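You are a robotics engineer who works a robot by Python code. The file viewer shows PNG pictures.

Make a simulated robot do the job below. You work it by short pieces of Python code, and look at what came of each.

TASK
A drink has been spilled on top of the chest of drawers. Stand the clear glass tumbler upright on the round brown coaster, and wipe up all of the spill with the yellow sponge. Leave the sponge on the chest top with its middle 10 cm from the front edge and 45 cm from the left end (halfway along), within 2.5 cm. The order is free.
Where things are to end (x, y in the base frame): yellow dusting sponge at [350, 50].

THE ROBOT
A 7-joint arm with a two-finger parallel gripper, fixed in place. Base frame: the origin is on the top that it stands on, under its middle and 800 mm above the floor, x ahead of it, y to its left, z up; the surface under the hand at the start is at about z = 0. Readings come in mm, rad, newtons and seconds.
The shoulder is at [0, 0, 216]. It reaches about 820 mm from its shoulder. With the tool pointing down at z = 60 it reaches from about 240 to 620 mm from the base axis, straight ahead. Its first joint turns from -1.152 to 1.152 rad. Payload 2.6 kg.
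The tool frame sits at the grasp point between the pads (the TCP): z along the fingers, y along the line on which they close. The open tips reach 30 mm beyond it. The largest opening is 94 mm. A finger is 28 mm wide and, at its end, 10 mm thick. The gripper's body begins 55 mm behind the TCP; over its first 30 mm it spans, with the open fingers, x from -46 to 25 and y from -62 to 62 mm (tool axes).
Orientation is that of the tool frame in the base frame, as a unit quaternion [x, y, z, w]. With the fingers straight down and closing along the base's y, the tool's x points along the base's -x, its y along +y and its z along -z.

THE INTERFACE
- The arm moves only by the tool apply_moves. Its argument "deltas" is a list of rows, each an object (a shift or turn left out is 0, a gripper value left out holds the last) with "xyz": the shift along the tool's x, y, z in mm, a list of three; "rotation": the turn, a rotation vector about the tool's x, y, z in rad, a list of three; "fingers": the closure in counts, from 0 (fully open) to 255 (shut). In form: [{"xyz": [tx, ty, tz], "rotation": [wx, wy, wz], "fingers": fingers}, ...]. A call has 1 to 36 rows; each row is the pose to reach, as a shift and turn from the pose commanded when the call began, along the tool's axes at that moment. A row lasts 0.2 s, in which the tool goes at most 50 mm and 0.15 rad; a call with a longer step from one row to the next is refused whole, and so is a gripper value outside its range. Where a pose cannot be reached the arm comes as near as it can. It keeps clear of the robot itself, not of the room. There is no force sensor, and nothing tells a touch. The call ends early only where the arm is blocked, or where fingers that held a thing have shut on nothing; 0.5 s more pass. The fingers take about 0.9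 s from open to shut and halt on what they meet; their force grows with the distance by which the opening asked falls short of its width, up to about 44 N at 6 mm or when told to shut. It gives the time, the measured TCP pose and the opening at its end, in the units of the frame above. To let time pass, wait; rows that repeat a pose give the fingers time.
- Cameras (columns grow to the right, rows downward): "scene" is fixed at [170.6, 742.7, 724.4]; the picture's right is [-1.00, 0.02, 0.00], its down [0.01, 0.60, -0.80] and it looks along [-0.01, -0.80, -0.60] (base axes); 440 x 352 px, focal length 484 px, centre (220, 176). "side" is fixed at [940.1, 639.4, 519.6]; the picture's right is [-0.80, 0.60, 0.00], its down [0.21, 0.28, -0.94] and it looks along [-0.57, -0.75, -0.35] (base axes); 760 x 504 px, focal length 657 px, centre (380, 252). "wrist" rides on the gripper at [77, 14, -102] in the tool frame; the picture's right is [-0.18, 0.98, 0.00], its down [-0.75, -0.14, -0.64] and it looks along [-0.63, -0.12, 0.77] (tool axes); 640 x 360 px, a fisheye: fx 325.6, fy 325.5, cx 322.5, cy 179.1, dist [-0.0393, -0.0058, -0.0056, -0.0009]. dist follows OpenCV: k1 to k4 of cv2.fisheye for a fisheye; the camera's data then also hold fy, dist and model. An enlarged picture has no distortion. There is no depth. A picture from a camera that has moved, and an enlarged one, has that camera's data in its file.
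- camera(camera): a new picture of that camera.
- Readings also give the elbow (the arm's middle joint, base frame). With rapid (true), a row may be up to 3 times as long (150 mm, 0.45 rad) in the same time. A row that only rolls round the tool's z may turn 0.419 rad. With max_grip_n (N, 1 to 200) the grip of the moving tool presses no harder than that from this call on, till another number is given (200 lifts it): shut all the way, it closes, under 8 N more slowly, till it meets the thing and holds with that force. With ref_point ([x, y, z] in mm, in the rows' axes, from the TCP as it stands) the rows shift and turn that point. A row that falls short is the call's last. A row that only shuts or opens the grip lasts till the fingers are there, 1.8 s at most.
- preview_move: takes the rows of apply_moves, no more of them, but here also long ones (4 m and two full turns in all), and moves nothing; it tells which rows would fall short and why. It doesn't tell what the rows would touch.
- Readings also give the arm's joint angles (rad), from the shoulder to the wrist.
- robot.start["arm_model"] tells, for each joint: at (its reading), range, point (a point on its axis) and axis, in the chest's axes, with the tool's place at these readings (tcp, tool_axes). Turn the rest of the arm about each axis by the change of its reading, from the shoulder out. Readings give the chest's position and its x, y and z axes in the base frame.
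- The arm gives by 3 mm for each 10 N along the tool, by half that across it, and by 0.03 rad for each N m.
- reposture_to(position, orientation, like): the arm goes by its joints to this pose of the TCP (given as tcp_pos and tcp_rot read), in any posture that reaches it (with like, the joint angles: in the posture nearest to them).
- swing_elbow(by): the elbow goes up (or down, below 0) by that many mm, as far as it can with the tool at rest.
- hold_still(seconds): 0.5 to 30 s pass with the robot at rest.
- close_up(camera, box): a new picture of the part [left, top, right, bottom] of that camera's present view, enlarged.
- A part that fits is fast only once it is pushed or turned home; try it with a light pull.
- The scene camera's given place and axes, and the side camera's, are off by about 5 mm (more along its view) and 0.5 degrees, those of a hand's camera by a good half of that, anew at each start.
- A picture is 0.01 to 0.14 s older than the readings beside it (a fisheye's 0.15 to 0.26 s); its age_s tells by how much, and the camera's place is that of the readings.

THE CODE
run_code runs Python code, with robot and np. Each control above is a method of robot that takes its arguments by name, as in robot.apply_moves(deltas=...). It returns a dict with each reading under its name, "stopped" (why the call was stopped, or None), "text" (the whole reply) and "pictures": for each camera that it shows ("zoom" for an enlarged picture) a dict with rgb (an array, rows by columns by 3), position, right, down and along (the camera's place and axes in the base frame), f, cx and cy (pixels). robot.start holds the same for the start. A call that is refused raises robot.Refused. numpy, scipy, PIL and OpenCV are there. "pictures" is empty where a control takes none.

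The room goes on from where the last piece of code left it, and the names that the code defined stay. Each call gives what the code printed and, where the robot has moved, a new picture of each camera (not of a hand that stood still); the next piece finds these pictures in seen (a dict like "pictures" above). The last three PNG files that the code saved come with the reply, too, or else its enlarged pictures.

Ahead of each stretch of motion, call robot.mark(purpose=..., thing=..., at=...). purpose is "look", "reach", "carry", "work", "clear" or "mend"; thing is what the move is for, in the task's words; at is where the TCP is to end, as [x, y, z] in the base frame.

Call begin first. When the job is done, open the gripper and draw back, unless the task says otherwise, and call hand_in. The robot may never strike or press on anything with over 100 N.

Request:
begin()

```text
The code runs in /workdir/runs/start0.
time_s: 0.0
tcp_pos: [281.8, -213.6, 349.4]
tcp_rot: [-0.001, 1.0, 0.0, 0.0]
width: 94.2
joint angles: [0.63, 0.051, -0.019, 1.531, -0.607, 1.895, -1.257]
elbow: [35.4, -27.6, 522.6]
chest position: [-0.7, -0.1, 215.9]
chest axes: [[1.0, -0.0002, 0.0], [0.0002, 1.0, 0.0], [0.0, 0.0, 1.0]]
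at 0 s; pictures: scene, wrist, side
```

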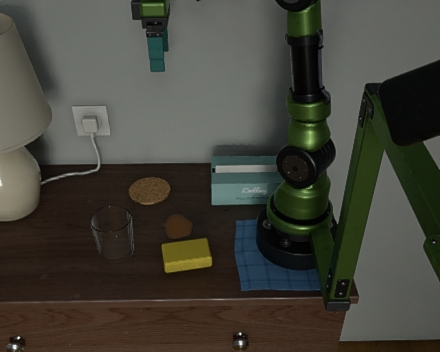

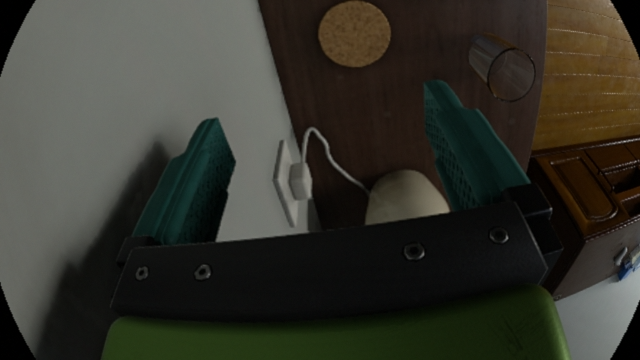

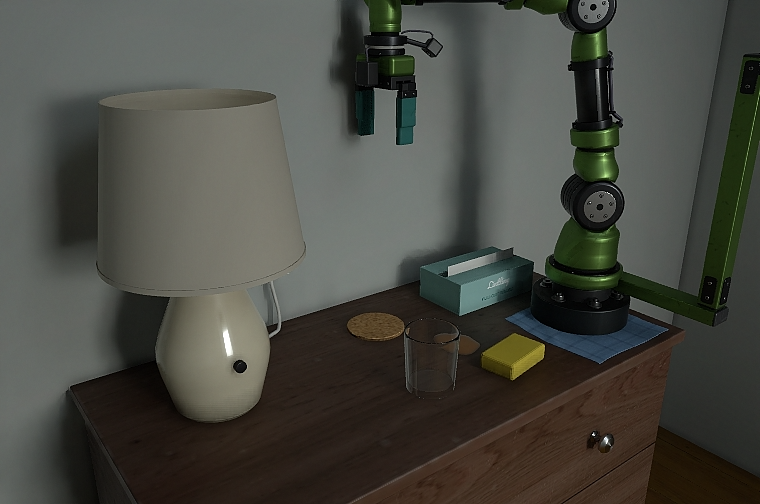

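```python
from PIL import Image
print(robot.start.keys())
print(robot.start['arm_model'])
print(robot.start['text'])
for k,p in robot.start['pictures'].items():
    print(k,{a:b for a,b in p.items() if a!='rgb'})
def save(p,n): Image.fromarray(p['rgb']).save(n)
z1=robot.close_up(camera='scene',box=[80,160,230,280])['pictures']['zoom']; save(z1,'z1.png')
z2=robot.close_up(camera='side',box=[335,280,555,426])['pictures']['zoom']; save(z2,'z2.png')
for p in (z1,z2): print(p['rgb'].shape,{a:b for a,b in p.items() if a!='rgb'})
```

```text
dict_keys(['stopped', 'text', 'time_s', 'tcp_pos', 'tcp_rot', 'width', 'joint angles', 'elbow', 'chest position', 'chest axes', 'pictures', 'arm_model'])
{'at': [0.63076, 0.05114, -0.01868, 1.53118, -0.60668, 1.89473, -1.25681], 'range': [[-1.11701, 1.11701], [-1.46608, 2.05949], [-2.56563, 2.56563], [0.03491, 2.56563], [-2.86234, 2.86234], [-2.86234, 2.86234], [-3.00197, 3.00197]], 'point': [[0.0, 0.0, -116.0], [0.0, 0.0, 0.0], [3.8, -2.8, 92.9], [34.9, -26.1, 308.2], [114.2, -86.3, 334.8], [282.0, -213.8, 332.4], [282.0, -213.8, 267.4]], 'axis': [[0.0, 0.0, -1.0], [0.5898, 0.8076, 0.0], [0.0413, -0.0302, 0.9987], [0.6048, 0.7964, -0.001], [0.7963, -0.6047, -0.0115], [0.8237, 0.2671, -0.5002], [0.0, 0.0001, -1.0]], 'slides': [False, False, False, False, False, False, False], 'tcp': [282.0, -213.8, 132.4], 'tool_axes': [[-1.0, 0.0003, 0.0], [0.0003, 1.0, 0.0001], [0.0, 0.0001, -1.0]]}
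time_s: 0.0
tcp_pos: [281.8, -213.6, 349.4]
tcp_rot: [-0.001, 1.0, 0.0, 0.0]
width: 94.2
joint angles: [0.63, 0.051, -0.019, 1.531, -0.607, 1.895, -1.257]
elbow: [35.4, -27.6, 522.6]
chest position: [-0.7, -0.1, 215.9]
chest axes: [[1.0, -0.0002, 0.0], [0.0002, 1.0, 0.0], [0.0, 0.0, 1.0]]
scene {'position': array([170.6, 742.7, 724.4]), 'right': array([-0.9998,  0.018 ,  0.    ]), 'down': array([ 0.0108,  0.6011, -0.7991]), 'along': array([-0.0144, -0.799 , -0.6012]), 'f': 483.6, 'cx': 220.0, 'cy': 176.0, 'age_s': 0.099}
wrist {'position': array([ 206. , -199.1,  450. ]), 'right': array([ 0.185 ,  0.9827, -0.    ]), 'down': array([ 0.754 , -0.1419,  0.6414]), 'along': array([ 0.6303, -0.1188, -0.7672]), 'f': 325.6, 'cx': 322.5, 'cy': 179.1, 'fy': 325.5, 'dist': array([-0.0393, -0.0058, -0.0056, -0.0009]), 'model': 'fisheye', 'age_s': 0.233}
side {'position': array([940.1, 639.4, 519.6]), 'right': array([-0.7974,  0.6034,  0.    ]), 'down': array([ 0.2117,  0.2797, -0.9365]), 'along': array([-0.5651, -0.7468, -0.3508]), 'f': 656.9, 'cx': 380.0, 'cy': 252.0, 'age_s': 0.132}
(352, 440, 3) {'position': array([170.6, 742.7, 724.4]), 'right': array([-0.9998,  0.018 ,  0.    ]), 'down': array([ 0.0108,  0.6011, -0.7991]), 'along': array([-0.0144, -0.799 , -0.6012]), 'f': 1418.4, 'cx': 410.7, 'cy': 46.9, 'age_s': 0.099}
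(504, 760, 3) {'position': array([940.1, 639.4, 519.6]), 'right': array([-0.7974,  0.6034,  0.    ]), 'down': array([ 0.2117,  0.2797, -0.9365]), 'along': array([-0.5651, -0.7468, -0.3508]), 'f': 2267.8, 'cx': 155.6, 'cy': -96.7, 'age_s': 0.132}
at 0 s; pictures: z1.png, z2.png
```

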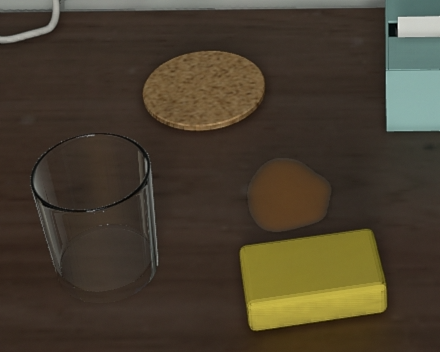

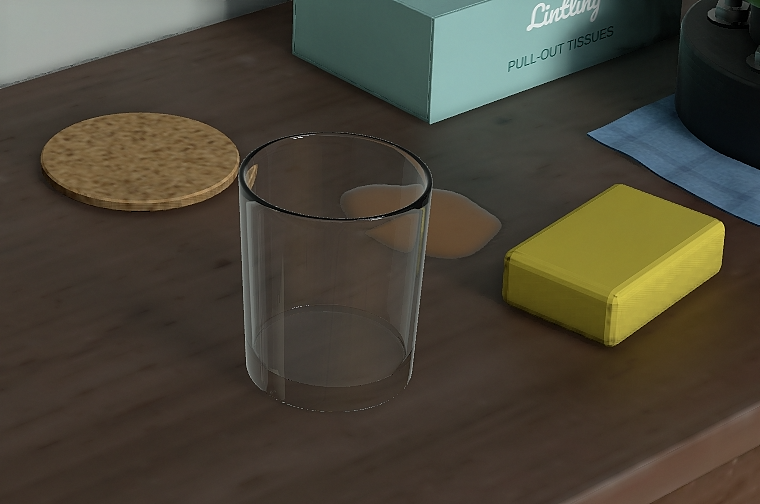

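```python
import cv2
def ray(p,u,v):
    if p.get('model')=='fisheye':
        K=np.array([[p['f'],0,p['cx']],[0,p['fy'],p['cy']],[0,0,1.]])
        a=cv2.fisheye.undistortPoints(np.array([[[u,v]]],float),K,np.array(p['dist'],float))[0,0]
    else: a=[(u-p['cx'])/p['f'],(v-p['cy'])/p['f']]
    d=a[0]*np.array(p['right'])+a[1]*np.array(p['down'])+np.array(p['along'])
    return np.array(p['position'],float),d/np.linalg.norm(d)
def onz(p,u,v,z=0):
    o,d=ray(p,u,v); return o+d*(z-o[2])/d[2]
def tri(*obs):
    A=np.zeros((3,3));b=np.zeros(3);R=[]
    for p,u,v in obs:
        o,d=ray(p,u,v);M=np.eye(3)-np.outer(d,d);A+=M;b+=M@o;R.append((o,M))
    x=np.linalg.solve(A,b)
    return x,[round(float(np.linalg.norm(M@(x-o))),1) for o,M in R]
def proj(p,X):
    X=np.atleast_2d(X)-p['position']
    c=np.stack([X@p['right'],X@p['down'],X@p['along']],1)
    if p.get('model')=='fisheye':
        r=np.hypot(c[:,0],c[:,1]);th=np.arctan2(r,c[:,2]);k=p['dist']
        td=th*(1+k[0]*th**2+k[1]*th**4+k[2]*th**6+k[3]*th**8)
        return np.stack([p['cx']+p['f']*td*c[:,0]/r,p['cy']+p['fy']*td*c[:,1]/r],1)
    return np.stack([p['cx']+p['f']*c[:,0]/c[:,2],p['cy']+p['f']*c[:,1]/c[:,2]],1)
np.set_printoptions(precision=2,suppress=True)
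# sponge top corners
for a,b in [((240,246),(505,255)),((372,229),(620,183)),((386,281),(725,222)),((248,300),(612,295))]:
    print(tri((z1,*a),(z2,*b)))
print('bottom',tri((z1,251,331),(z2,612,347)),tri((z1,386,310),(z2,722,268)))
print('coaster',tri((z1,204,88),(z2,141,157)))
print('glass rim',tri((z1,91,172),(z2,336,175)))
print('spill',tri((z1,289,195),(z2,421,220)),onz(z1,289,195),onz(z2,421,220))
zs={}
for n,c,b in [('gs','scene',[75,200,155,264]),('gd','side',[365,312,501,402]),('ws','wrist',[300,0,560,146])]:
    zs[n]=robot.close_up(camera=c,box=b)['pictures']['zoom']; save(zs[n],n+'.png')
```

```text
(array([278.1 ,  25.54,  15.97]), [3.8, 3.8])
(array([185.45,   9.89,  15.95]), [4.0, 4.0])
(array([175.47,  63.37,  16.59]), [2.4, 2.4])
(array([268.29,  79.31,  17.88]), [3.2, 3.2])
bottom (array([267.88,  82.27,  -7.73]), [4.4, 4.4]) (array([175.87,  65.71,  -7.53]), [3.9, 3.9])
coaster (array([ 325.81, -181.04,   -5.28]), [4.6, 4.6])
glass rim (array([374.72,  19.33,  82.63]), [4.5, 4.5])
spill (array([249.41, -57.05, -12.04]), [4.2, 4.2]) [247.32 -37.93   0.  ] [261.6  -48.02   0.  ]
at 0 s; pictures: gs.png, gd.png, ws.png
```

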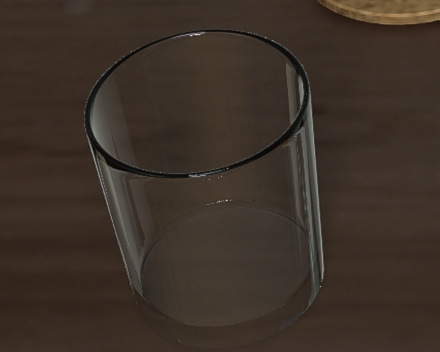

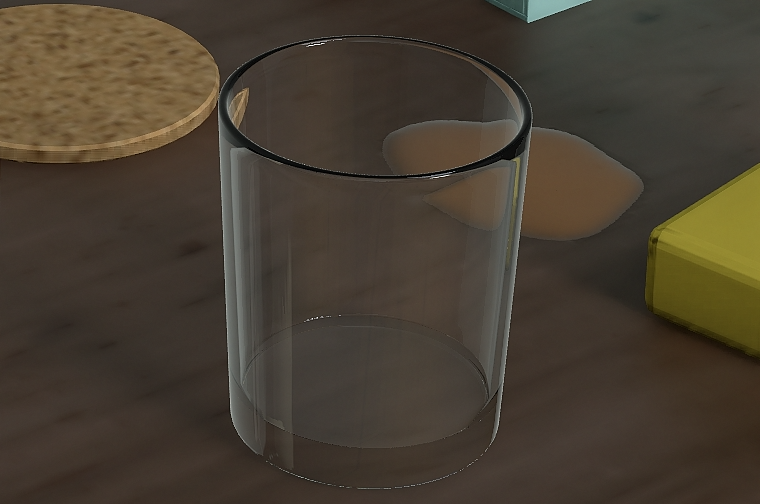

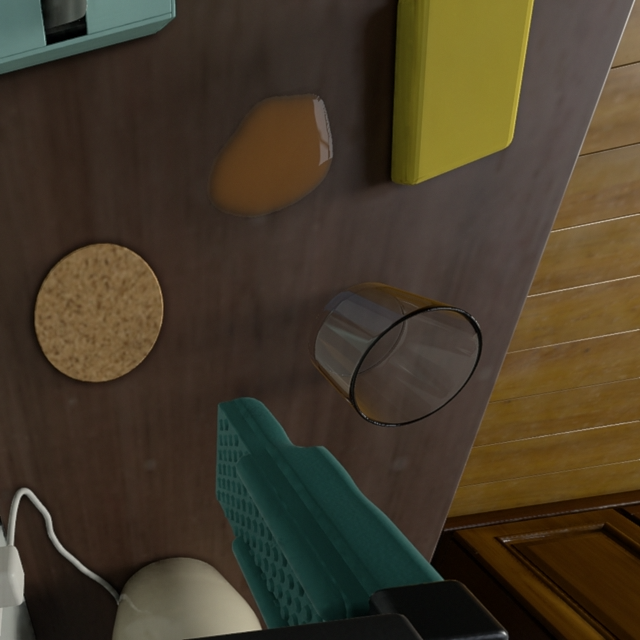

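```python
print({a:b for a,b in zs['ws'].items() if a!='rgb'})
def cu(n,c,b):
    zs[n]=robot.close_up(camera=c,box=b)['pictures']['zoom']; save(zs[n],n+'.png'); return zs[n]
cu('bs','scene',[205,150,385,294])
cu('bd','side',[490,225,710,371])
cu('w2','wrist',[380,0,560,60])
print({a:b for a,b in zs['w2'].items() if a!='rgb'})
```

```text
{'position': array([ 206. , -199.1,  450. ]), 'right': array([ 0.18,  0.98, -0.  ]), 'down': array([ 0.75, -0.14,  0.64]), 'along': array([ 0.63, -0.12, -0.77]), 'f': 527.6, 'cx': 41.3, 'cy': 572.5, 'age_s': 0.233}
{'position': array([ 206. , -199.1,  450. ]), 'right': array([ 0.18,  0.98, -0.  ]), 'down': array([ 0.75, -0.14,  0.64]), 'along': array([ 0.63, -0.12, -0.77]), 'f': 676.7, 'cx': -127.8, 'cy': 741.4, 'age_s': 0.233}
at 0 s; pictures: bs.png, bd.png, w2.png
```

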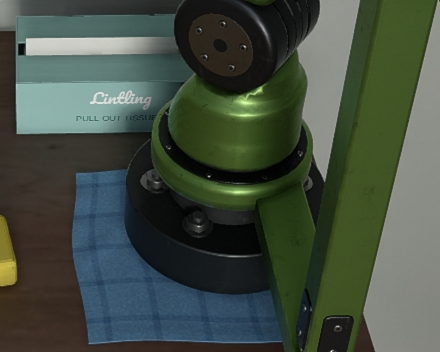

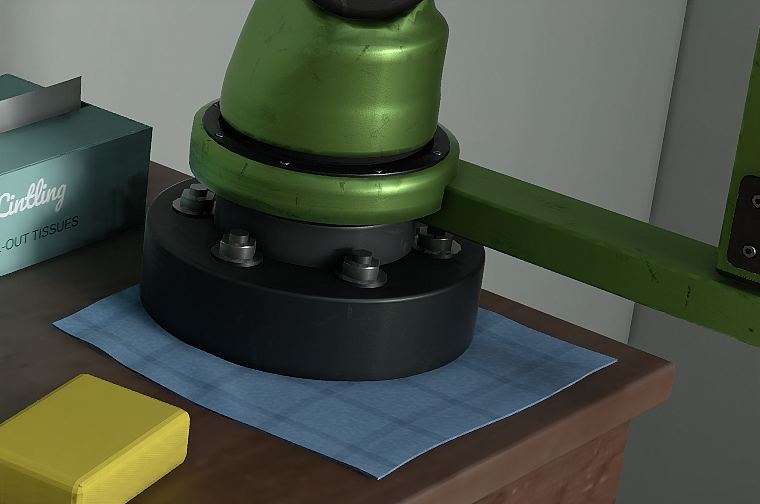

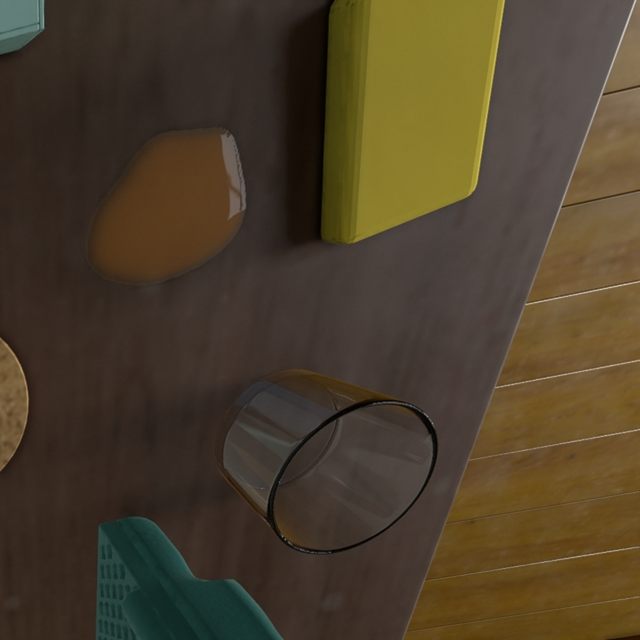

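```python
cu('fs','scene',[110,0,210,80])
cu('fd','side',[290,20,490,153])
cu('w3','wrist',[305,0,405,75])
```

```text
at 0 s; pictures: fs.png, fd.png, w3.png
```

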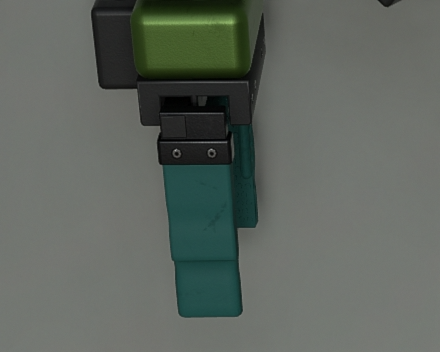

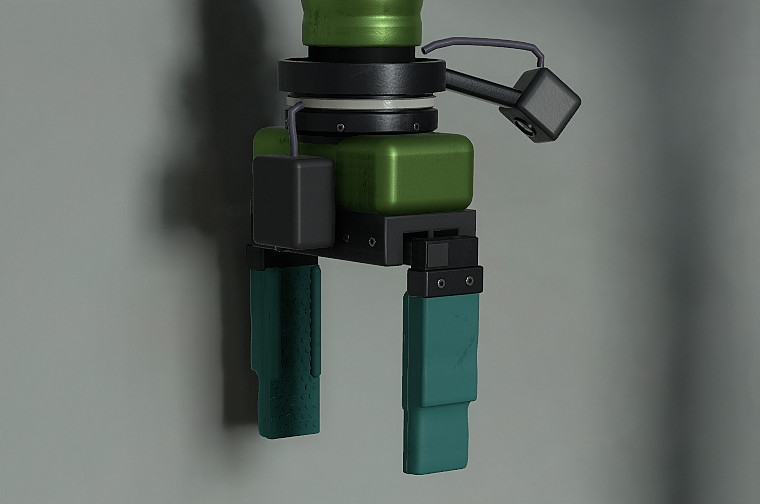

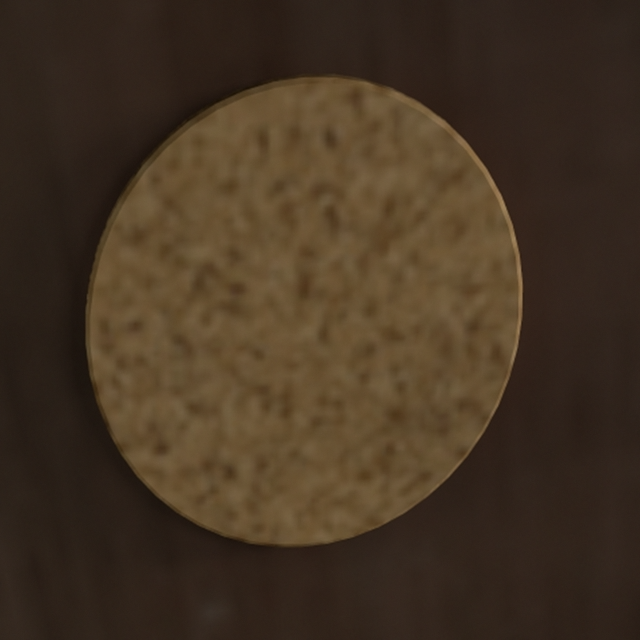

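```python
from scipy.optimize import least_squares
from scipy.spatial.transform import Rotation as Rot
zs['z1']=z1; zs['z2']=z2
camof={'z1':'scene','gs':'scene','bs':'scene','fs':'scene','z2':'side','gd':'side','bd':'side','fd':'side','ws':'wrist','w2':'wrist','w3':'wrist'}
def corr(p,c):
    # c: offset in the camera's own axes (3 shift, 3 rot)
    B=np.stack([p['right'],p['down'],p['along']],1)
    q=dict(p); q['position']=p['position']+B@c[:3]
    B2=B@Rot.from_rotvec(c[3:]).as_matrix()
    q['right'],q['down'],q['along']=B2.T
    return q
known=[([295.8,-156.6,319.4],[('fs',178,317),('fd',416,475)]),([267.8,-156.6,319.4],[('fs',242.5,316),('fd',468,468)]),
       ([295.8,-260.7,319.4],[('fd',271,439)]),([267.8,-260.7,319.4],[('fd',320,433),('fs',258,227)])]
pts={'cloth1':([110,-80,1],1,[('bs',76,173),('bd',52,324),('z2',587,133)]),
     'cloth2':([100,130,1],1,[('bs',88,343),('bd',378,478)]),
     'tissue':([170,-130,0],0,[('bs',16,134),('z1',387,131),('z2',430,123),('w2',15,54)]),
     'tissuetop':([170,-130,60],None,[('bs',16,82),('z1',387,70),('z2',434,17),('w2',44,28)]),
     'spill':([250,-50,0],0.5,[('z1',288,195),('w2',168,207)]),
     }
del pts['tissue'][2][3]; del pts['tissuetop'][2][3]
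circ={'rim':([375,20,90,38],[('gs',84,124),('gs',310,80),('gs',205,30),('gs',190,177),('gs',120,164),('gs',280,141),('gs',130,53),
      ('gd',219,100),('gd',532,115),('gd',365,35),('gd',385,179),('w2',438,444),('w2',268,508),('w2',380,399),('w2',320,554)]),
      'coaster':([326,-175,5,45],[('w3',90,320),('w3',522,292),('w3',325,77),('w3',288,546),('z1',143,91),('z1',265,86),('z1',208,51),('z1',199,125),('z2',41,158),('z2',240,157),('z2',141,112),('z2',140,203)]),
      'base0':([0,0,1,80],[('bd',140,296),('bd',328,380),('bd',200,350),('bd',440,365),('bs',250,293),('bs',160,269),('bs',200,288)]),
      }
def unpack(x):
    C={k:x[6*i:6*i+6] for i,k in enumerate(['scene','side','wrist'])};i=18;P={};Q={}
    for k in pts:P[k]=x[i:i+3];i+=3
    for k in circ:Q[k]=x[i:i+4];i+=4
    return C,P,Q
def res(x,show=False):
    C,P,Q=unpack(x);r=[]
    for k,c in C.items():
        s=0.6 if k=='wrist' else 1
        r+=list(c[:3]/(s*np.array([3.5,3.5,6])))+list(c[3:]/(s*0.006))
    cp={n:corr(zs[n],C[camof[n]]) for n in camof}
    def e(n,X,u,v,s=0.7):
        p=cp[n];d=np.linalg.norm(X-p['position']);return list((proj(p,X)[0]-[u,v])/p['f']*d/s)
    for X,ob in known:
        for n,u,v in ob:
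            r+=e(n,np.array(X),u,v,1.2)
            if show: print('known',n,np.round(r[-2:],1))
    for k,(g,z,ob) in pts.items():
        for n,u,v in ob:
            r+=e(n,P[k],u,v,2 if k=='spill' else .7)
            if show: print(k,n,np.round(r[-2:],1))
        if z is not None:r.append((P[k][2]-z)/0.7)
    for k,(g,ob) in circ.items():
        q=Q[k]
        for n,u,v in ob:
            X=onz(cp[n],u,v,q[2]);r.append((np.linalg.norm(X[:2]-q[:2])-q[3])/0.8)
        if show: print(k,np.round(r[-len(ob):],1))
        if k=='base0': r+=[(q[0]+0.3)/.7,q[1]/.7,(q[2]-1)/.7]
    return np.array(r)
x0=np.concatenate([np.zeros(18)]+[np.array(v[0],float) for v in pts.values()]+[np.array(v[0],float) for v in circ.values()])
sol=least_squares(res,x0,x_scale='jac');res(sol.x,True)
C,P,Q=unpack(sol.x)
for k in C: print(k,C[k][:3],np.degrees(C[k][3:]))
print(P,Q)
cp={n:corr(zs[n],C[camof[n]]) for n in camof}
for a,b in [((240,246),(505,255)),((372,229),(620,183)),((386,281),(725,222)),((248,300),(612,295)),((251,331),(612,347)),((386,310),(722,268))]:
    print(tri((cp['z1'],*a),(cp['z2'],*b)))
```

```text
known fs [ 0.6 -0.2]
known fd [ 0.1 -0.1]
known fs [-0.5 -0.1]
known fd [-0.  -0.4]
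known fd [-0.2 -0.3]
known fd [ 0.3 -0.6]
known fs [-0.6 -0.2]
cloth1 bs [0.7 0.2]
cloth1 bd [-0.4  0. ]
cloth1 z2 [-0.3  0.8]
cloth2 bs [0.4 0.1]
cloth2 bd [-0.4  0.6]
tissue bs [ 0.7 -0.5]
tissue z1 [-0.6 -0.1]
tissue z2 [0.1 1. ]
tissuetop bs [0.6 0.6]
tissuetop z1 [-0.6 -0.6]
tissuetop z2 [ 0. -0.]
spill z1 [ 0.8 -0.1]
spill w2 [0.2 0.5]
rim [ 0.6  0.3 -0.6  0.5 -0.5 -0.6 -0.2 -0.  -0.4  0.1 -0.4  0.5  0.6  0.1
 -0. ]
coaster [-0.6 -0.4  0.  -0.   0.1  0.3 -0.5 -1.   0.2  0.3  0.7  1. ]
base0 [ 0.1  1.   0.5 -0.5  1.1 -1.8 -0.5]
scene [-1.29 -1.1  -3.57] [ 0.35 -0.18  0.32]
side [ 0.85 -0.56 -7.63] [ 0.14  0.1  -0.04]
wrist [0.63 2.36 2.21] [-0.18 -0.02  0.09]
{'cloth1': array([124.86, -62.99,   1.7 ]), 'cloth2': array([124.66, 134.66,   1.47]), 'tissue': array([ 179.48, -122.36,    0.29]), 'tissuetop': array([ 178.54, -124.21,   60.53]), 'spill': array([252.5 , -49.43,   0.45])} {'rim': array([377.7 ,  23.58,  92.15,  39.88]), 'coaster': array([ 329.15, -175.8 ,    6.03,   49.82]), 'base0': array([-0.51, -0.25,  0.1 , 84.58])}
(array([282.03,  30.98,  26.06]), [0.4, 0.4])
(array([190.01,  16.01,  26.36]), [0.1, 0.1])
(array([180.2 ,  69.33,  26.92]), [1.4, 1.4])
(array([272.36,  84.61,  27.83]), [0.9, 0.9])
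(array([272.1 ,  87.57,   2.46]), [0.2, 0.2])
(array([180.75,  71.66,   3.02]), [0.1, 0.1])
at 0 s; pictures: none, as the robot has not moved
```

```python
sd=corr(robot.start['pictures']['side'],C['side']); sc=corr(robot.start['pictures']['scene'],C['scene'])
L=onz(sd,218,398,0);print('lamp',L,onz(sc,12,203,0))
for uv in [(97,265),(305,248),(99,102),(276,96)]:
    o,d=ray(sd,*uv);t=((L-o)[:2]@d[:2])/(d[:2]@d[:2]);X=o+t*d;print(uv,np.linalg.norm((X-L)[:2]),X[2])
print('chest',onz(sd,70,386),onz(sd,684,329),onz(sc,100,300),onz(sc,100,164))
print('spill',[onz(cp['w2'],u,v)[:2] for u,v in [(86,250),(100,275),(135,285),(190,270),(235,235),(246,205),(240,150),(225,127),(165,131),(140,148),(98,210)]])
print('glass base',[ (onz(cp['gd'],u,v,0), np.linalg.norm(onz(cp['gd'],u,v,0)[:2]-Q['rim'][:2])) for u,v in [(365,489),(290,477),(460,470),(495,435)]])
R0=Rot.from_quat([0,1,0,0])
def Ry(deg,lean=0): return Rot.from_euler('z',deg,degrees=True)*Rot.from_euler('y',lean,degrees=True)*R0
cmd={'p':np.array(robot.start['tcp_pos'],float),'R':Rot.from_quat(robot.start['tcp_rot'])}
def row(p,R,f=None):
    r={'xyz':[float(a) for a in cmd['R'].inv().apply(np.array(p,float)-cmd['p'])],'rotation':[float(a) for a in (cmd['R'].inv()*R).as_rotvec()]}
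    if f is not None:r['fingers']=int(round(f))
    return r
W=[([377.7,23.6,150],Ry(0)),([377.7,23.6,75],Ry(0)),([377.7,23.6,120],Ry(0)),([329,-176,120],Ry(0)),([329,-176,81],Ry(0)),([329,-176,160],Ry(0)),([231,50,110],Ry(9.3)),([231,50,38],Ry(9.3)),([252,0,38],Ry(0)),([252,-90,38],Ry(0)),([350,50,38],Ry(0))]
print(robot.preview_move(deltas=[row(*w) for w in W])['text'])
```

```text
lamp [ 639.63 -136.82    0.  ] [ 650.03 -141.17    0.  ]
(97, 265) 129.27003328745425 225.46941201880503
(305, 248) 132.11334678360302 222.461112274809
(99, 102) 100.01307991231059 420.8393829129964
(276, 96) 104.43278817743223 421.0825396785633
chest [ 800.1  -297.93    0.  ] [-96.75 149.81   0.  ] [390.83 150.07   0.  ] [ 471.03 -295.7     0.  ]
spill [array([262.42, -91.54]), array([275.24, -83.82]), array([283.55, -64.64]), array([282.12, -35.44]), array([270.62, -13.56]), array([258.56,  -9.84]), array([235.35, -16.31]), array([225.03, -24.92]), array([221.04, -53.83]), array([225.24, -65.57]), array([246.27, -85.6 ])]
glass base [(array([400.05,  48.82,   0.  ]), np.float64(33.71355573288207)), (array([411.74,  33.08,   0.  ]), np.float64(35.34399297884547)), (array([374.77,  56.97,   0.  ]), np.float64(33.51414256304033)), (array([356.23,  50.29,   0.  ]), np.float64(34.26589915961792))]
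every row is in reach
at 0 s; pictures: scene, wrist, side
```

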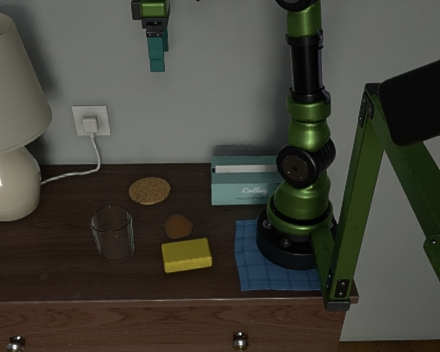

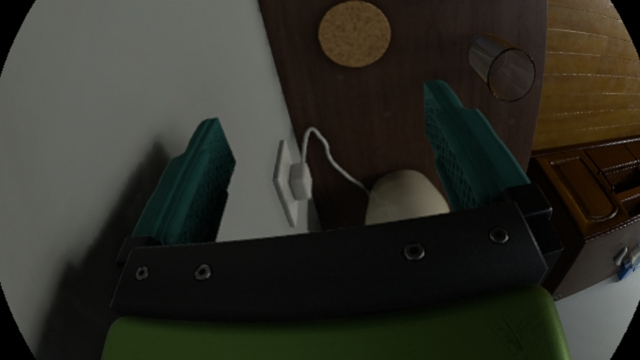

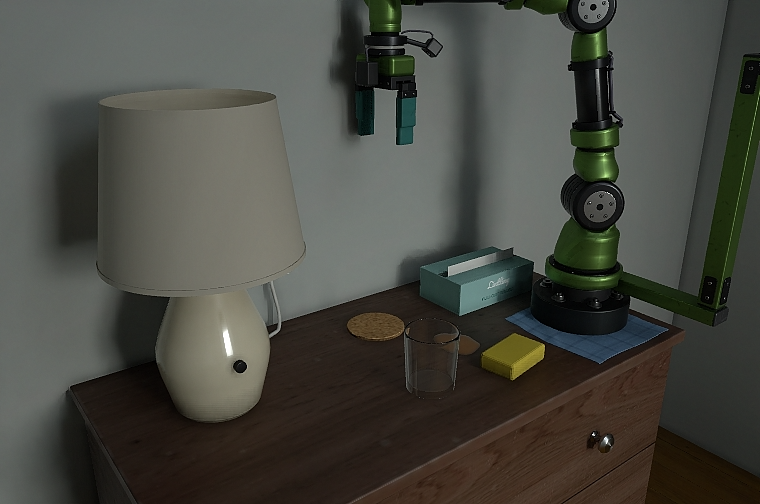

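```python
from scipy.interpolate import BSpline
from scipy.spatial.transform import Slerp
def curve(ctrl,n,R_from,R_to,f=None,rs=(0,1),deg=2):
    ctrl=np.array(ctrl,float);k=min(deg,len(ctrl)-1)
    t=np.r_[[0]*k,np.linspace(0,1,len(ctrl)-k+1),[1]*k]
    S=BSpline(t,ctrl,k)(np.linspace(0,1,800));s=np.r_[0,np.cumsum(np.linalg.norm(np.diff(S,axis=0),axis=1))];s/=s[-1]
    sl=Slerp([0,1],Rot.concatenate([R_from,R_to]));out=[]
    for i in range(1,n+1):
        u=(1-np.cos(np.pi*i/n))/2
        out.append((np.array([np.interp(u,s,S[:,j]) for j in range(3)]),sl(float(np.clip((u-rs[0])/(rs[1]-rs[0]),0,1))),f(u) if callable(f) else f))
    return out
def run(W,**kw):
    global last
    rows=[row(*w) for w in W]
    pv=robot.preview_move(deltas=rows)['text']
    assert 'every row is in reach' in pv,pv
    last=robot.apply_moves(deltas=rows,**kw)
    cmd['p']=np.array(W[-1][0],float);cmd['R']=W[-1][1]
    print(last['text']);print('stopped',last['stopped'],'err',np.array(last['tcp_pos'])-cmd['p'],np.degrees((Rot.from_quat(last['tcp_rot'])*cmd['R'].inv()).as_rotvec()))
    return last
G=np.array([377.7,23.6])
robot.mark(purpose='reach',thing='clear glass tumbler',at=[377.7,23.6,78])
run(curve([cmd['p'],[*G,240],[*G,145]],11,cmd['R'],Ry(0),0))
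cu('a1','wrist',[200,40,460,260]);cu('a2','side',[345,230,555,410]);cu('a3','scene',[50,140,200,270])
```

```text
time_s: 2.7
tcp_pos: [380.0, 22.9, 142.7]
tcp_rot: [0.0, 1.0, 0.0, 0.0]
width: 94.2
joint angles: [0.185, 0.298, 0.286, 1.922, -0.4, 1.094, -0.145]
elbow: [116.3, -13.5, 503.5]
joints allow a turn about the tool's z of: [3.316, -3.316]
chest position: [-0.7, -0.1, 215.9]
chest axes: [[1.0, 0.0, 0.0], [0.0, 1.0, 0.0], [0.0, 0.0, 1.0]]
stopped None err [ 2.3 -0.7 -2.3] [0. 0. 0.]
at 3 s; pictures: scene, wrist, side, a1.png, a2.png, a3.png
```

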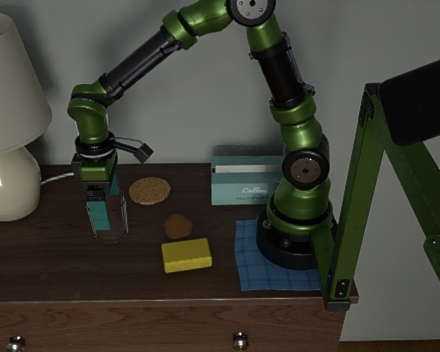

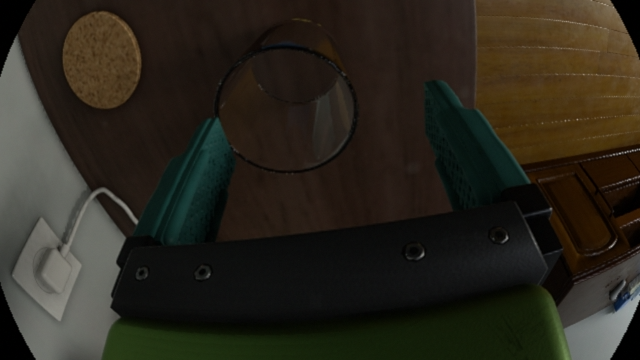

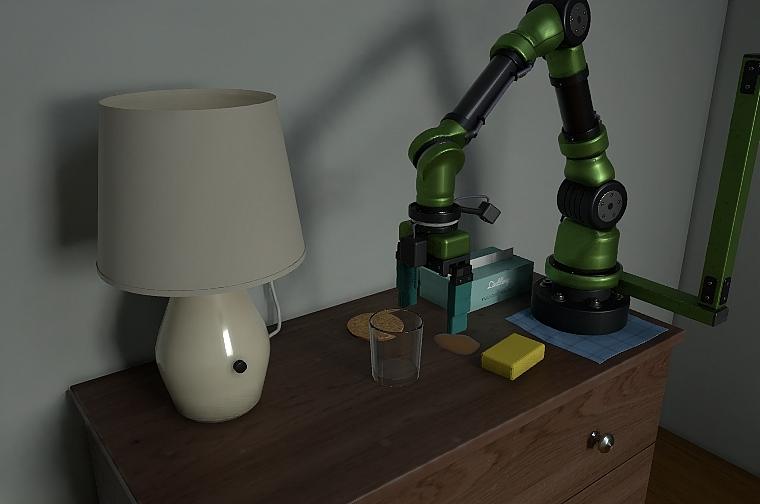

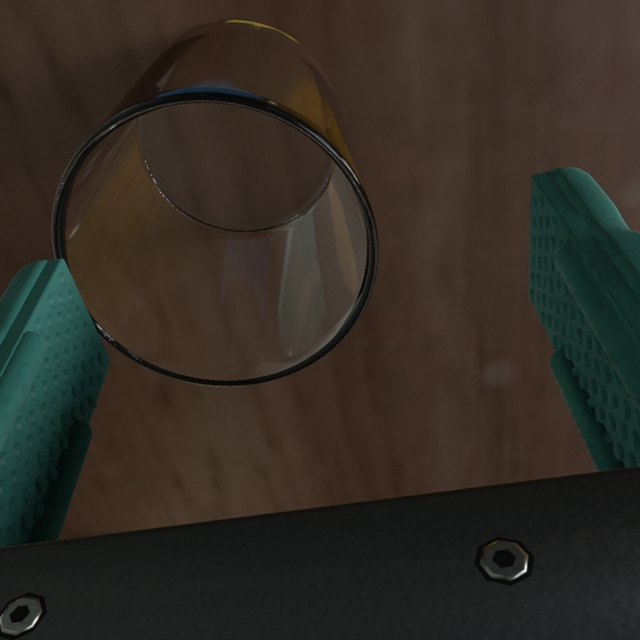

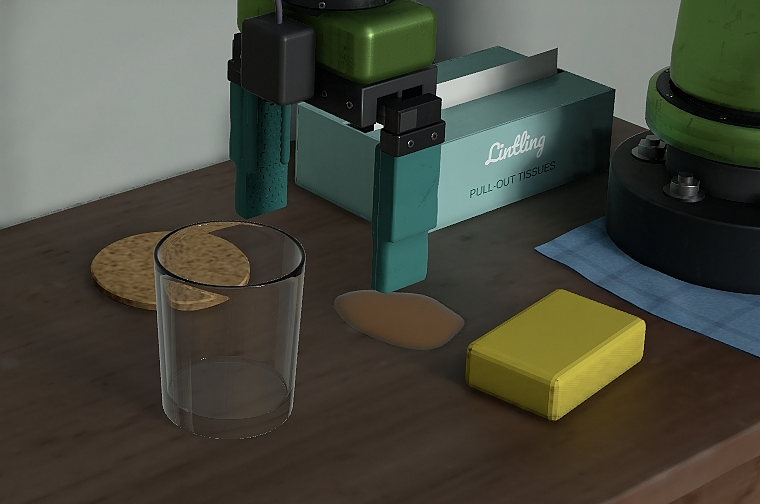

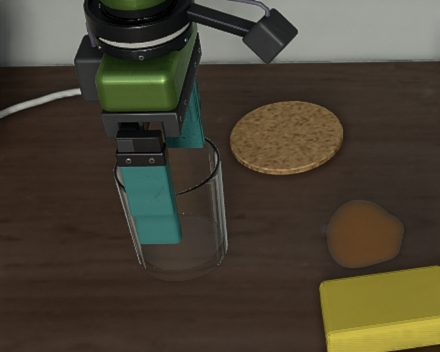

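```python
def fitc(obs,g,z=None):
    def r(q):
        out=[np.linalg.norm(onz(p,u,v,q[2] if z is None else z)[:2]-q[:2])-q[3] for p,u,v in obs]
        return out+[0 if z is None else q[2]-z]
    s=least_squares(r,g);return s.x,np.round(s.fun,1)
a1=corr(zs['a1'],C['wrist']);a2=corr(zs['a2'],C['side']);a3=corr(zs['a3'],C['scene'])
ow=[(a1,51,228),(a1,380,245),(a1,205,92),(a1,228,387),(a1,100,128),(a1,330,350),(a1,330,145)]
os_=[(a2,154,252),(a2,306,257),(a2,228,221),(a2,232,287)]
print(fitc(ow,[400,0,92,40],92));print(fitc(os_,[400,0,92,40],92));print(fitc(ow+os_+[(a3,221,160),(a3,114,175)],[400,0,92,40]))
print('coaster',onz(corr(seen['wrist'],C['wrist']),100,60,6))
cu('b1','wrist',[200,40,460,260]);cu('b2','side',[345,230,555,410])
```

```text
(array([387.09,   2.08,  92.  ,  39.73]), array([ 0. ,  0.4,  0.1,  0.2, -0.1, -0.4, -0.2,  0. ]))
(array([397.63, -33.15,  92.  ,  39.37]), array([ 0.6,  0.6, -0.5, -0.6,  0. ]))
(array([393.1 , -10.67,  97.25,  42.52]), array([-10.4,  10.4,   8.8, -12.5,   1.1,  -0.1,  12.1,  14.7, -20.9,
         3.9,  -4.5,  -1.1,  -1.6,   0. ]))
coaster [ 330.26 -170.6     6.  ]
at 3 s; pictures: b1.png, b2.png
```

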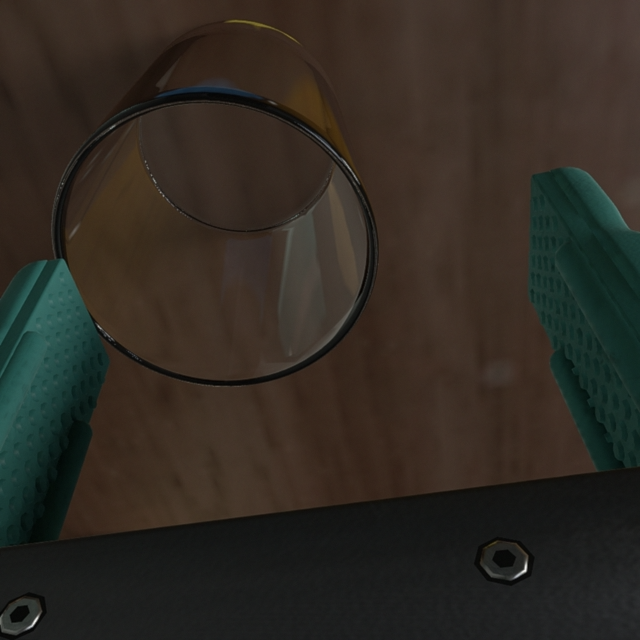

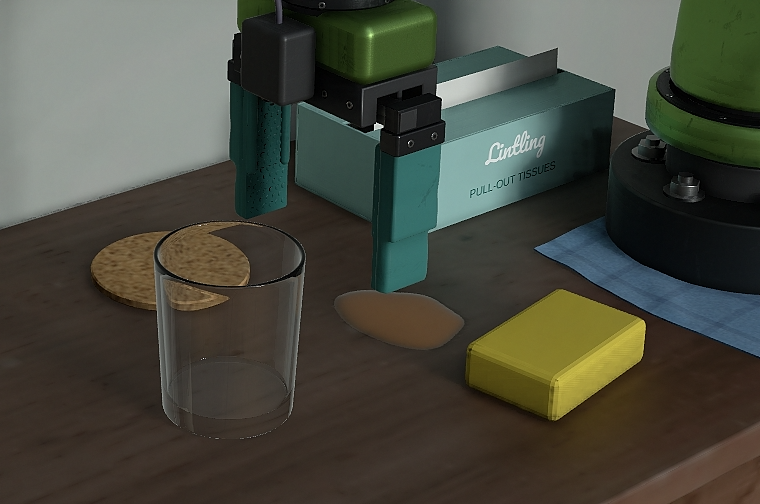

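```python
print([zs[k]['age_s'] for k in ('b1','b2','a3')])
r=robot.hold_still(seconds=1.0);print(r['text'])
cu('a1','wrist',[120,20,400,240]);cu('a2','side',[300,260,510,400]);cu('a3','scene',[50,140,200,270])
```

```text
[0.253, 0.119, 0.12]
time_s: 3.7
tcp_pos: [379.9, 22.7, 142.9]
tcp_rot: [-0.001, 1.0, 0.0, 0.0]
width: 94.2
joint angles: [0.185, 0.298, 0.286, 1.922, -0.4, 1.096, -0.147]
elbow: [115.7, -16.0, 504.2]
chest position: [-0.7, -0.1, 215.9]
chest axes: [[1.0, 0.0, 0.0], [0.0, 1.0, 0.0], [0.0, 0.0, 1.0]]
at 4 s; pictures: scene, wrist, side, a1.png, a2.png, a3.png
```

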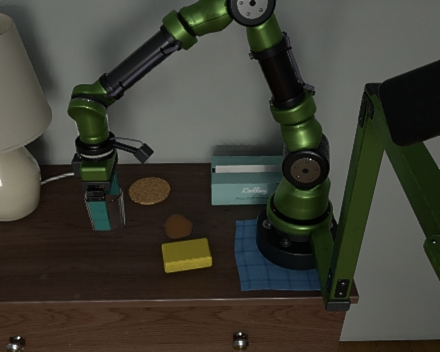

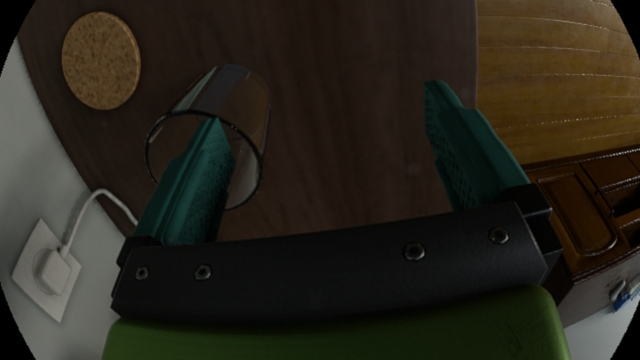

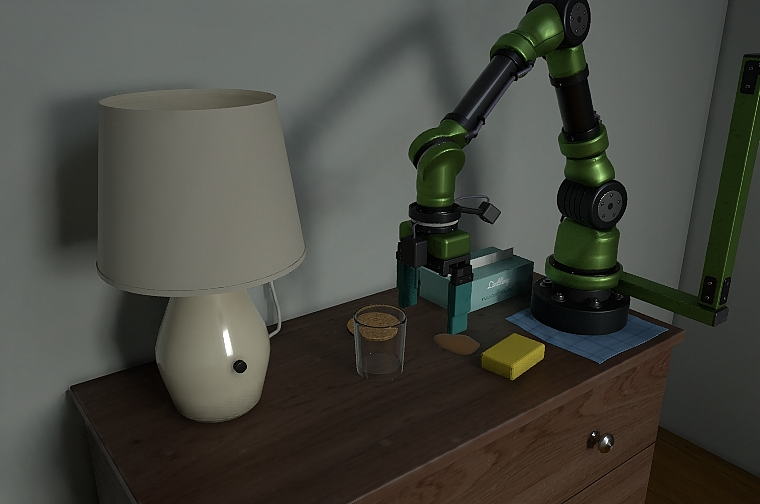

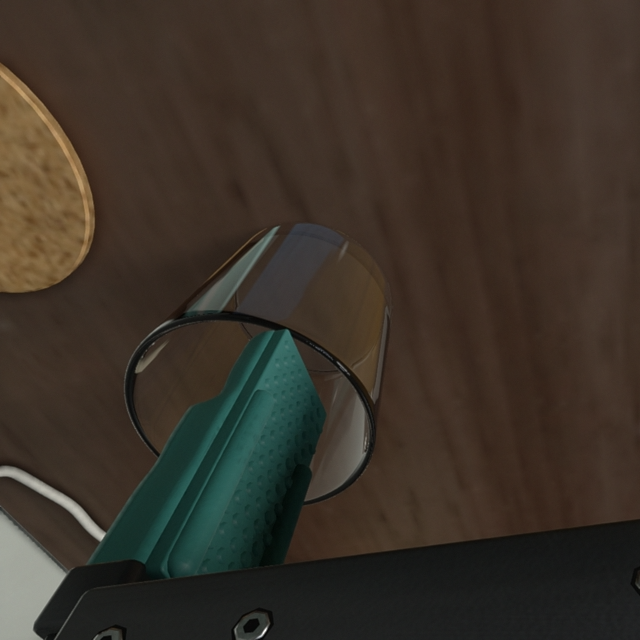

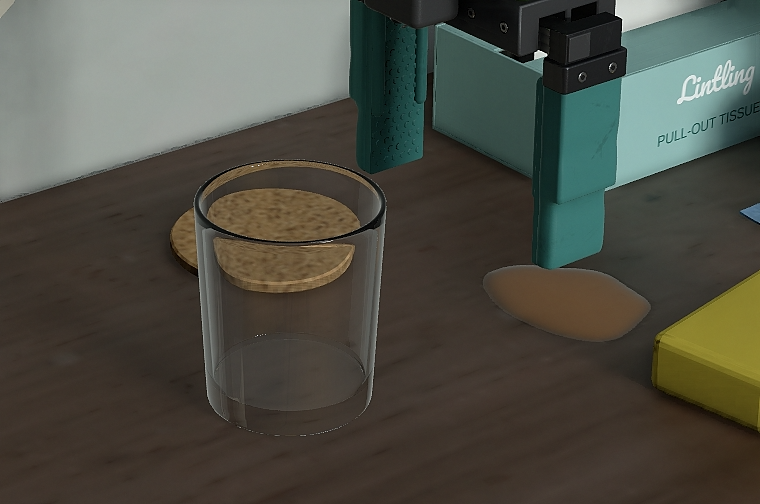

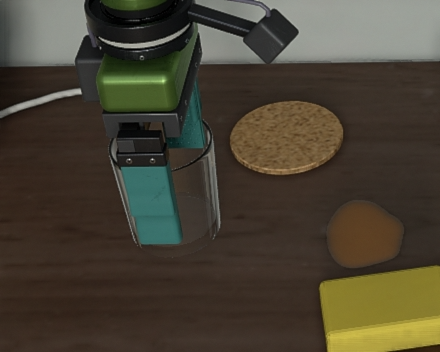

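```python
a1=corr(zs['a1'],C['wrist']);a2=corr(zs['a2'],C['side']);a3=corr(zs['a3'],C['scene'])
ow=[(a1,124,385),(a1,215,310),(a1,150,331),(a1,376,425),(a1,340,361),(a1,350,484),(a1,312,503),(a1,148,447)]
os_=[(a2,194,201),(a2,386,205),(a2,289,159),(a2,292,246)]
o3=[(a3,213,140),(a3,109,155),(a3,180,170)]
print(fitc(ow,[400,-50,92,40],92));print(fitc(os_,[400,-50,92,40],92));print(fitc(o3,[400,-50,92,40],92));print(fitc(ow+os_+o3,[400,-50,92,40]))
print(fitc([(zs['a1'],u,v) for _,u,v in ow],[400,-50,92,40],92))
T=np.array(r['tcp_pos'])
print(proj(a2,[T+[14,57,-30],T+[-14,57,-30],T+[14,-47,-30],T+[-14,-47,-30]]))
print(proj(a3,[T+[14,57,-30],T+[-14,57,-30],T+[14,-47,-30],T+[-14,-47,-30]]))
print(proj(a1,[T+[14,-47,-30],T+[-14,-47,-30]]),proj(zs['a1'],[T+[14,-47,-30],T+[-14,-47,-30]]))
```

```text
(array([409.84, -60.05,  92.  ,  40.5 ]), array([-0.4,  0.3, -0.1,  0.3, -0.1, -0.4,  0.1,  0.4,  0. ]))
(array([407.75, -59.71,  92.  ,  40.38]), array([-0.6, -0.6,  0.5,  0.6,  0. ]))
(array([407.55, -59.21,  92.  ,  40.3 ]), array([0., 0., 0., 0.]))
(array([408.61, -59.15,  92.58,  40.38]), array([-0.4, -0.7, -0.7, -0.1, -1. ,  0. ,  0.9,  1. , -1. , -0.3,  0.3,
        0.8,  1.1, -1. ,  1.1,  0. ]))
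(array([406.08, -59.87,  92.  ,  40.43]), array([-0.4,  0.2, -0.1,  0.3, -0.1, -0.4,  0.1,  0.4,  0. ]))
[[547.18 271.84]
 [601.69 250.93]
 [370.48 175.68]
 [423.52 158.02]]
[[141.   243.98]
 [181.93 243.26]
 [167.   148.81]
 [204.43 148.18]]
[[324.74 405.01]
 [284.4  316.24]] [[328.97 415.39]
 [289.98 329.01]]
at 4 s; pictures: none, as the robot has not moved
```

```python
cmd['p']=np.array([379.95,22.8,142.8]);cmd['R']=Ry(0)
G=np.array([408,-59.6])
robot.mark(purpose='reach',thing='clear glass tumbler',at=[408,-59.6,78])
run(curve([cmd['p'],[*G,143],[*G,134]],5,cmd['R'],Ry(0),0))
def overlay(n,circles,cam,name=None):
    p=corr(zs[n],C[cam]);im=zs[n]['rgb'].copy()
    for x,y,z,rad in circles:
        a=np.linspace(0,2*np.pi,48,endpoint=False)
        for u,v in proj(p,np.c_[x+rad*np.cos(a),y+rad*np.sin(a),np.full(48,z)]): cv2.circle(im,(int(round(u)),int(round(v))),1,(255,0,0),-1)
    Image.fromarray(im).save(n+'.png')
cu('a1','wrist',[190,20,470,240]);cu('a2','side',[300,250,510,390])
overlay('a1',[(*G,92,40)],'wrist');overlay('a2',[(*G,92,40)],'side')
```

```text
time_s: 5.1
tcp_pos: [406.6, -59.6, 135.9]
tcp_rot: [-0.001, 1.0, 0.0, 0.0]
width: 94.2
joint angles: [0.325, 0.396, 0.218, 1.801, -0.405, 1.121, -0.368]
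elbow: [139.4, -39.8, 492.0]
joints allow a turn about the tool's z of: [5.411, -2.967]
chest position: [-0.7, -0.1, 215.9]
chest axes: [[1.0, 0.0, 0.0], [0.0, 1.0, 0.0], [0.0, 0.0, 1.0]]
stopped None err [-1.4  0.   1.9] [0.   0.   0.11]
at 5 s; pictures: scene, wrist, side, a1.png, a2.png
```

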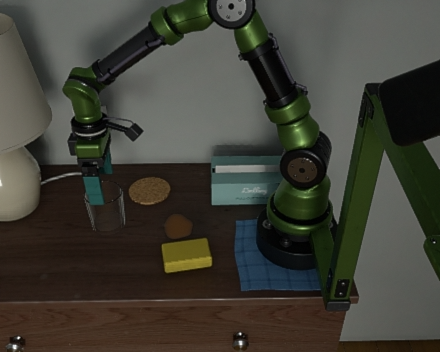

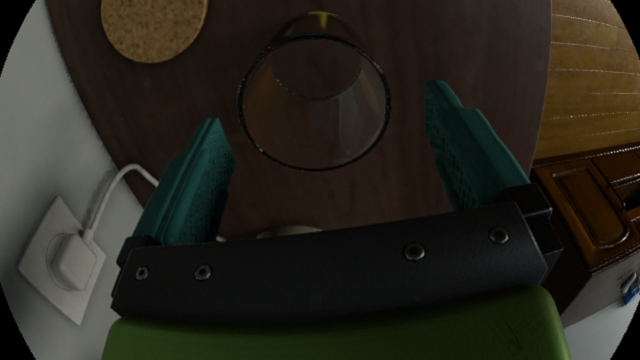

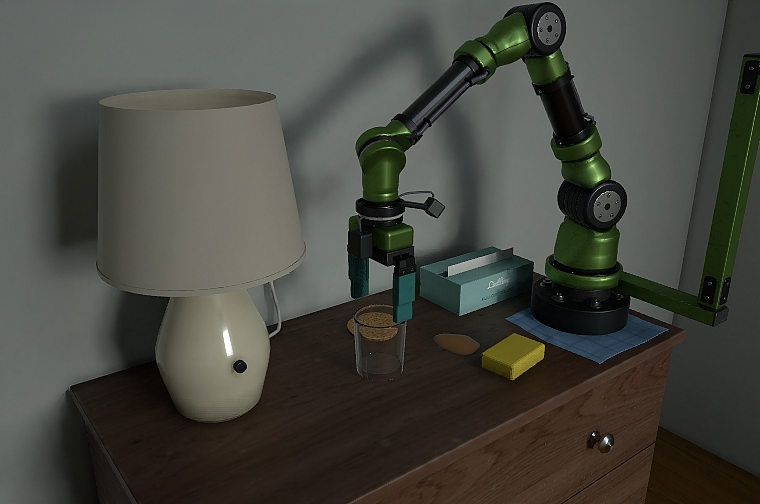

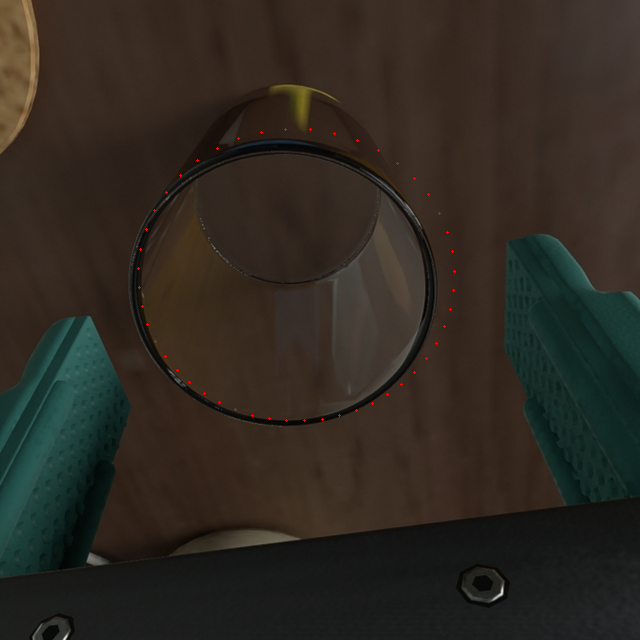

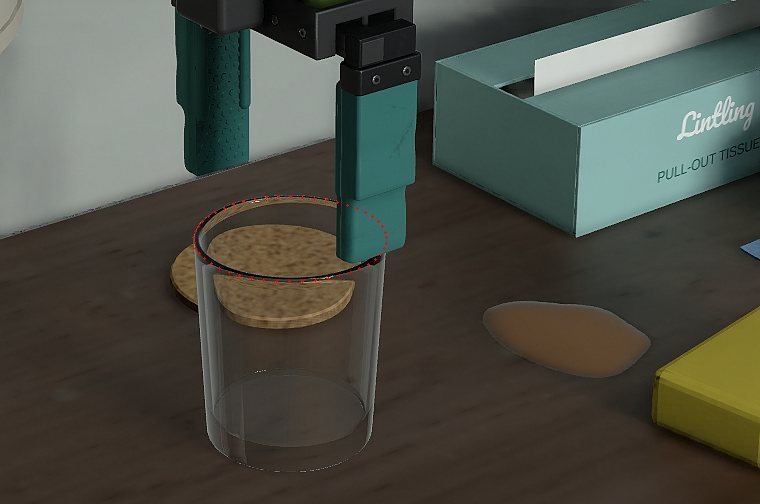

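```python
cmd['p']=np.array([407.0,-59.6,135.3])
W=curve([cmd['p'],[*G,77]],5,cmd['R'],Ry(0),0)
W.append((W[-1][0],W[-1][1],255))
run(W,max_grip_n=22)
cu('a2','side',[300,250,510,390]);overlay('a2',[(*G,92,40),(*G,0,34)],'side')
cu('a3','scene',[50,140,200,270]);overlay('a3',[(*G,92,40),(*G,0,34)],'scene')
```

```text
time_s: 7.7
tcp_pos: [407.6, -59.5, 76.4]
tcp_rot: [0.0, 1.0, 0.0, 0.0]
width: 80.8
joint angles: [0.305, 0.506, 0.201, 1.854, -0.38, 0.927, -0.278]
elbow: [169.4, -48.0, 473.5]
joints allow a turn about the tool's z of: [5.236, -3.142]
chest position: [-0.7, -0.1, 215.9]
chest axes: [[1.0, 0.0, 0.0], [0.0, 1.0, 0.0], [0.0, 0.0, 1.0]]
stopped None err [-0.4  0.1 -0.6] [0. 0. 0.]
at 8 s; pictures: scene, wrist, side, a2.png, a3.png
```

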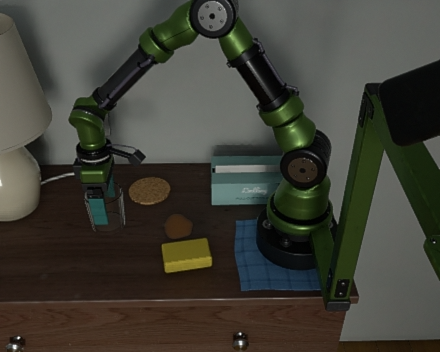

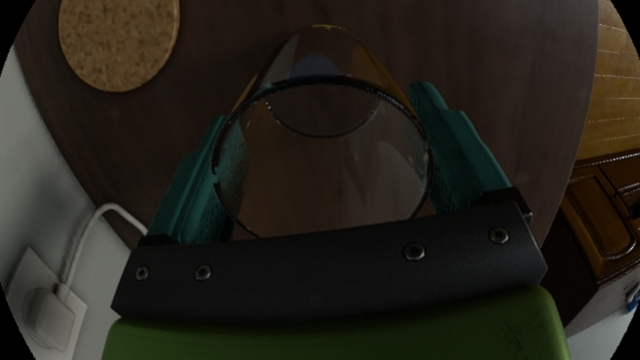

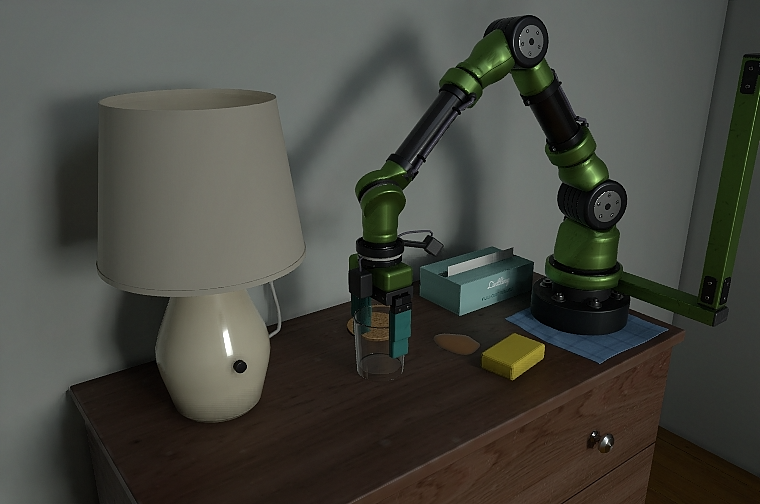

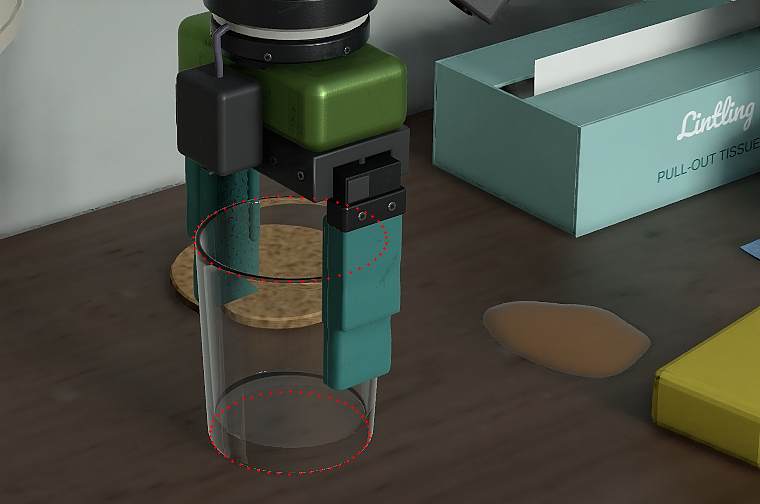

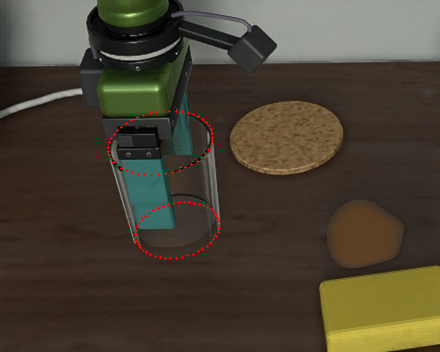

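```python
K=np.array([329.3,-175.8])
robot.mark(purpose='carry',thing='clear glass tumbler',at=[329.3,-175.8,82.5])
W=curve([cmd['p'],[*G,122],[*K,122],[*K,85]],11,cmd['R'],Ry(0))
W.append((np.array([*K,82.8]),Ry(0),None))
run(W)
cu('a2','side',[300,250,460,356]);overlay('a2',[(*K,98,40),(*K,6,34)],'side')
cu('a3','scene',[100,130,200,210]);overlay('a3',[(*K,98,40),(*K,6,34)],'scene')
```

```text
time_s: 10.6
tcp_pos: [328.5, -174.9, 81.9]
tcp_rot: [0.0, 1.0, 0.0, 0.0]
width: 80.8
joint angles: [0.639, 0.393, 0.175, 2.012, -0.326, 0.867, -0.632]
elbow: [114.2, -83.8, 489.8]
joints allow a turn about the tool's z of: [5.76, -2.618]
chest position: [-0.7, -0.1, 215.9]
chest axes: [[1.0, 0.0, 0.0], [0.0, 1.0, 0.0], [0.0, 0.0, 1.0]]
stopped None err [-0.8  0.9 -0.9] [0. 0. 0.]
at 11 s; pictures: scene, wrist, side, a2.png, a3.png
```

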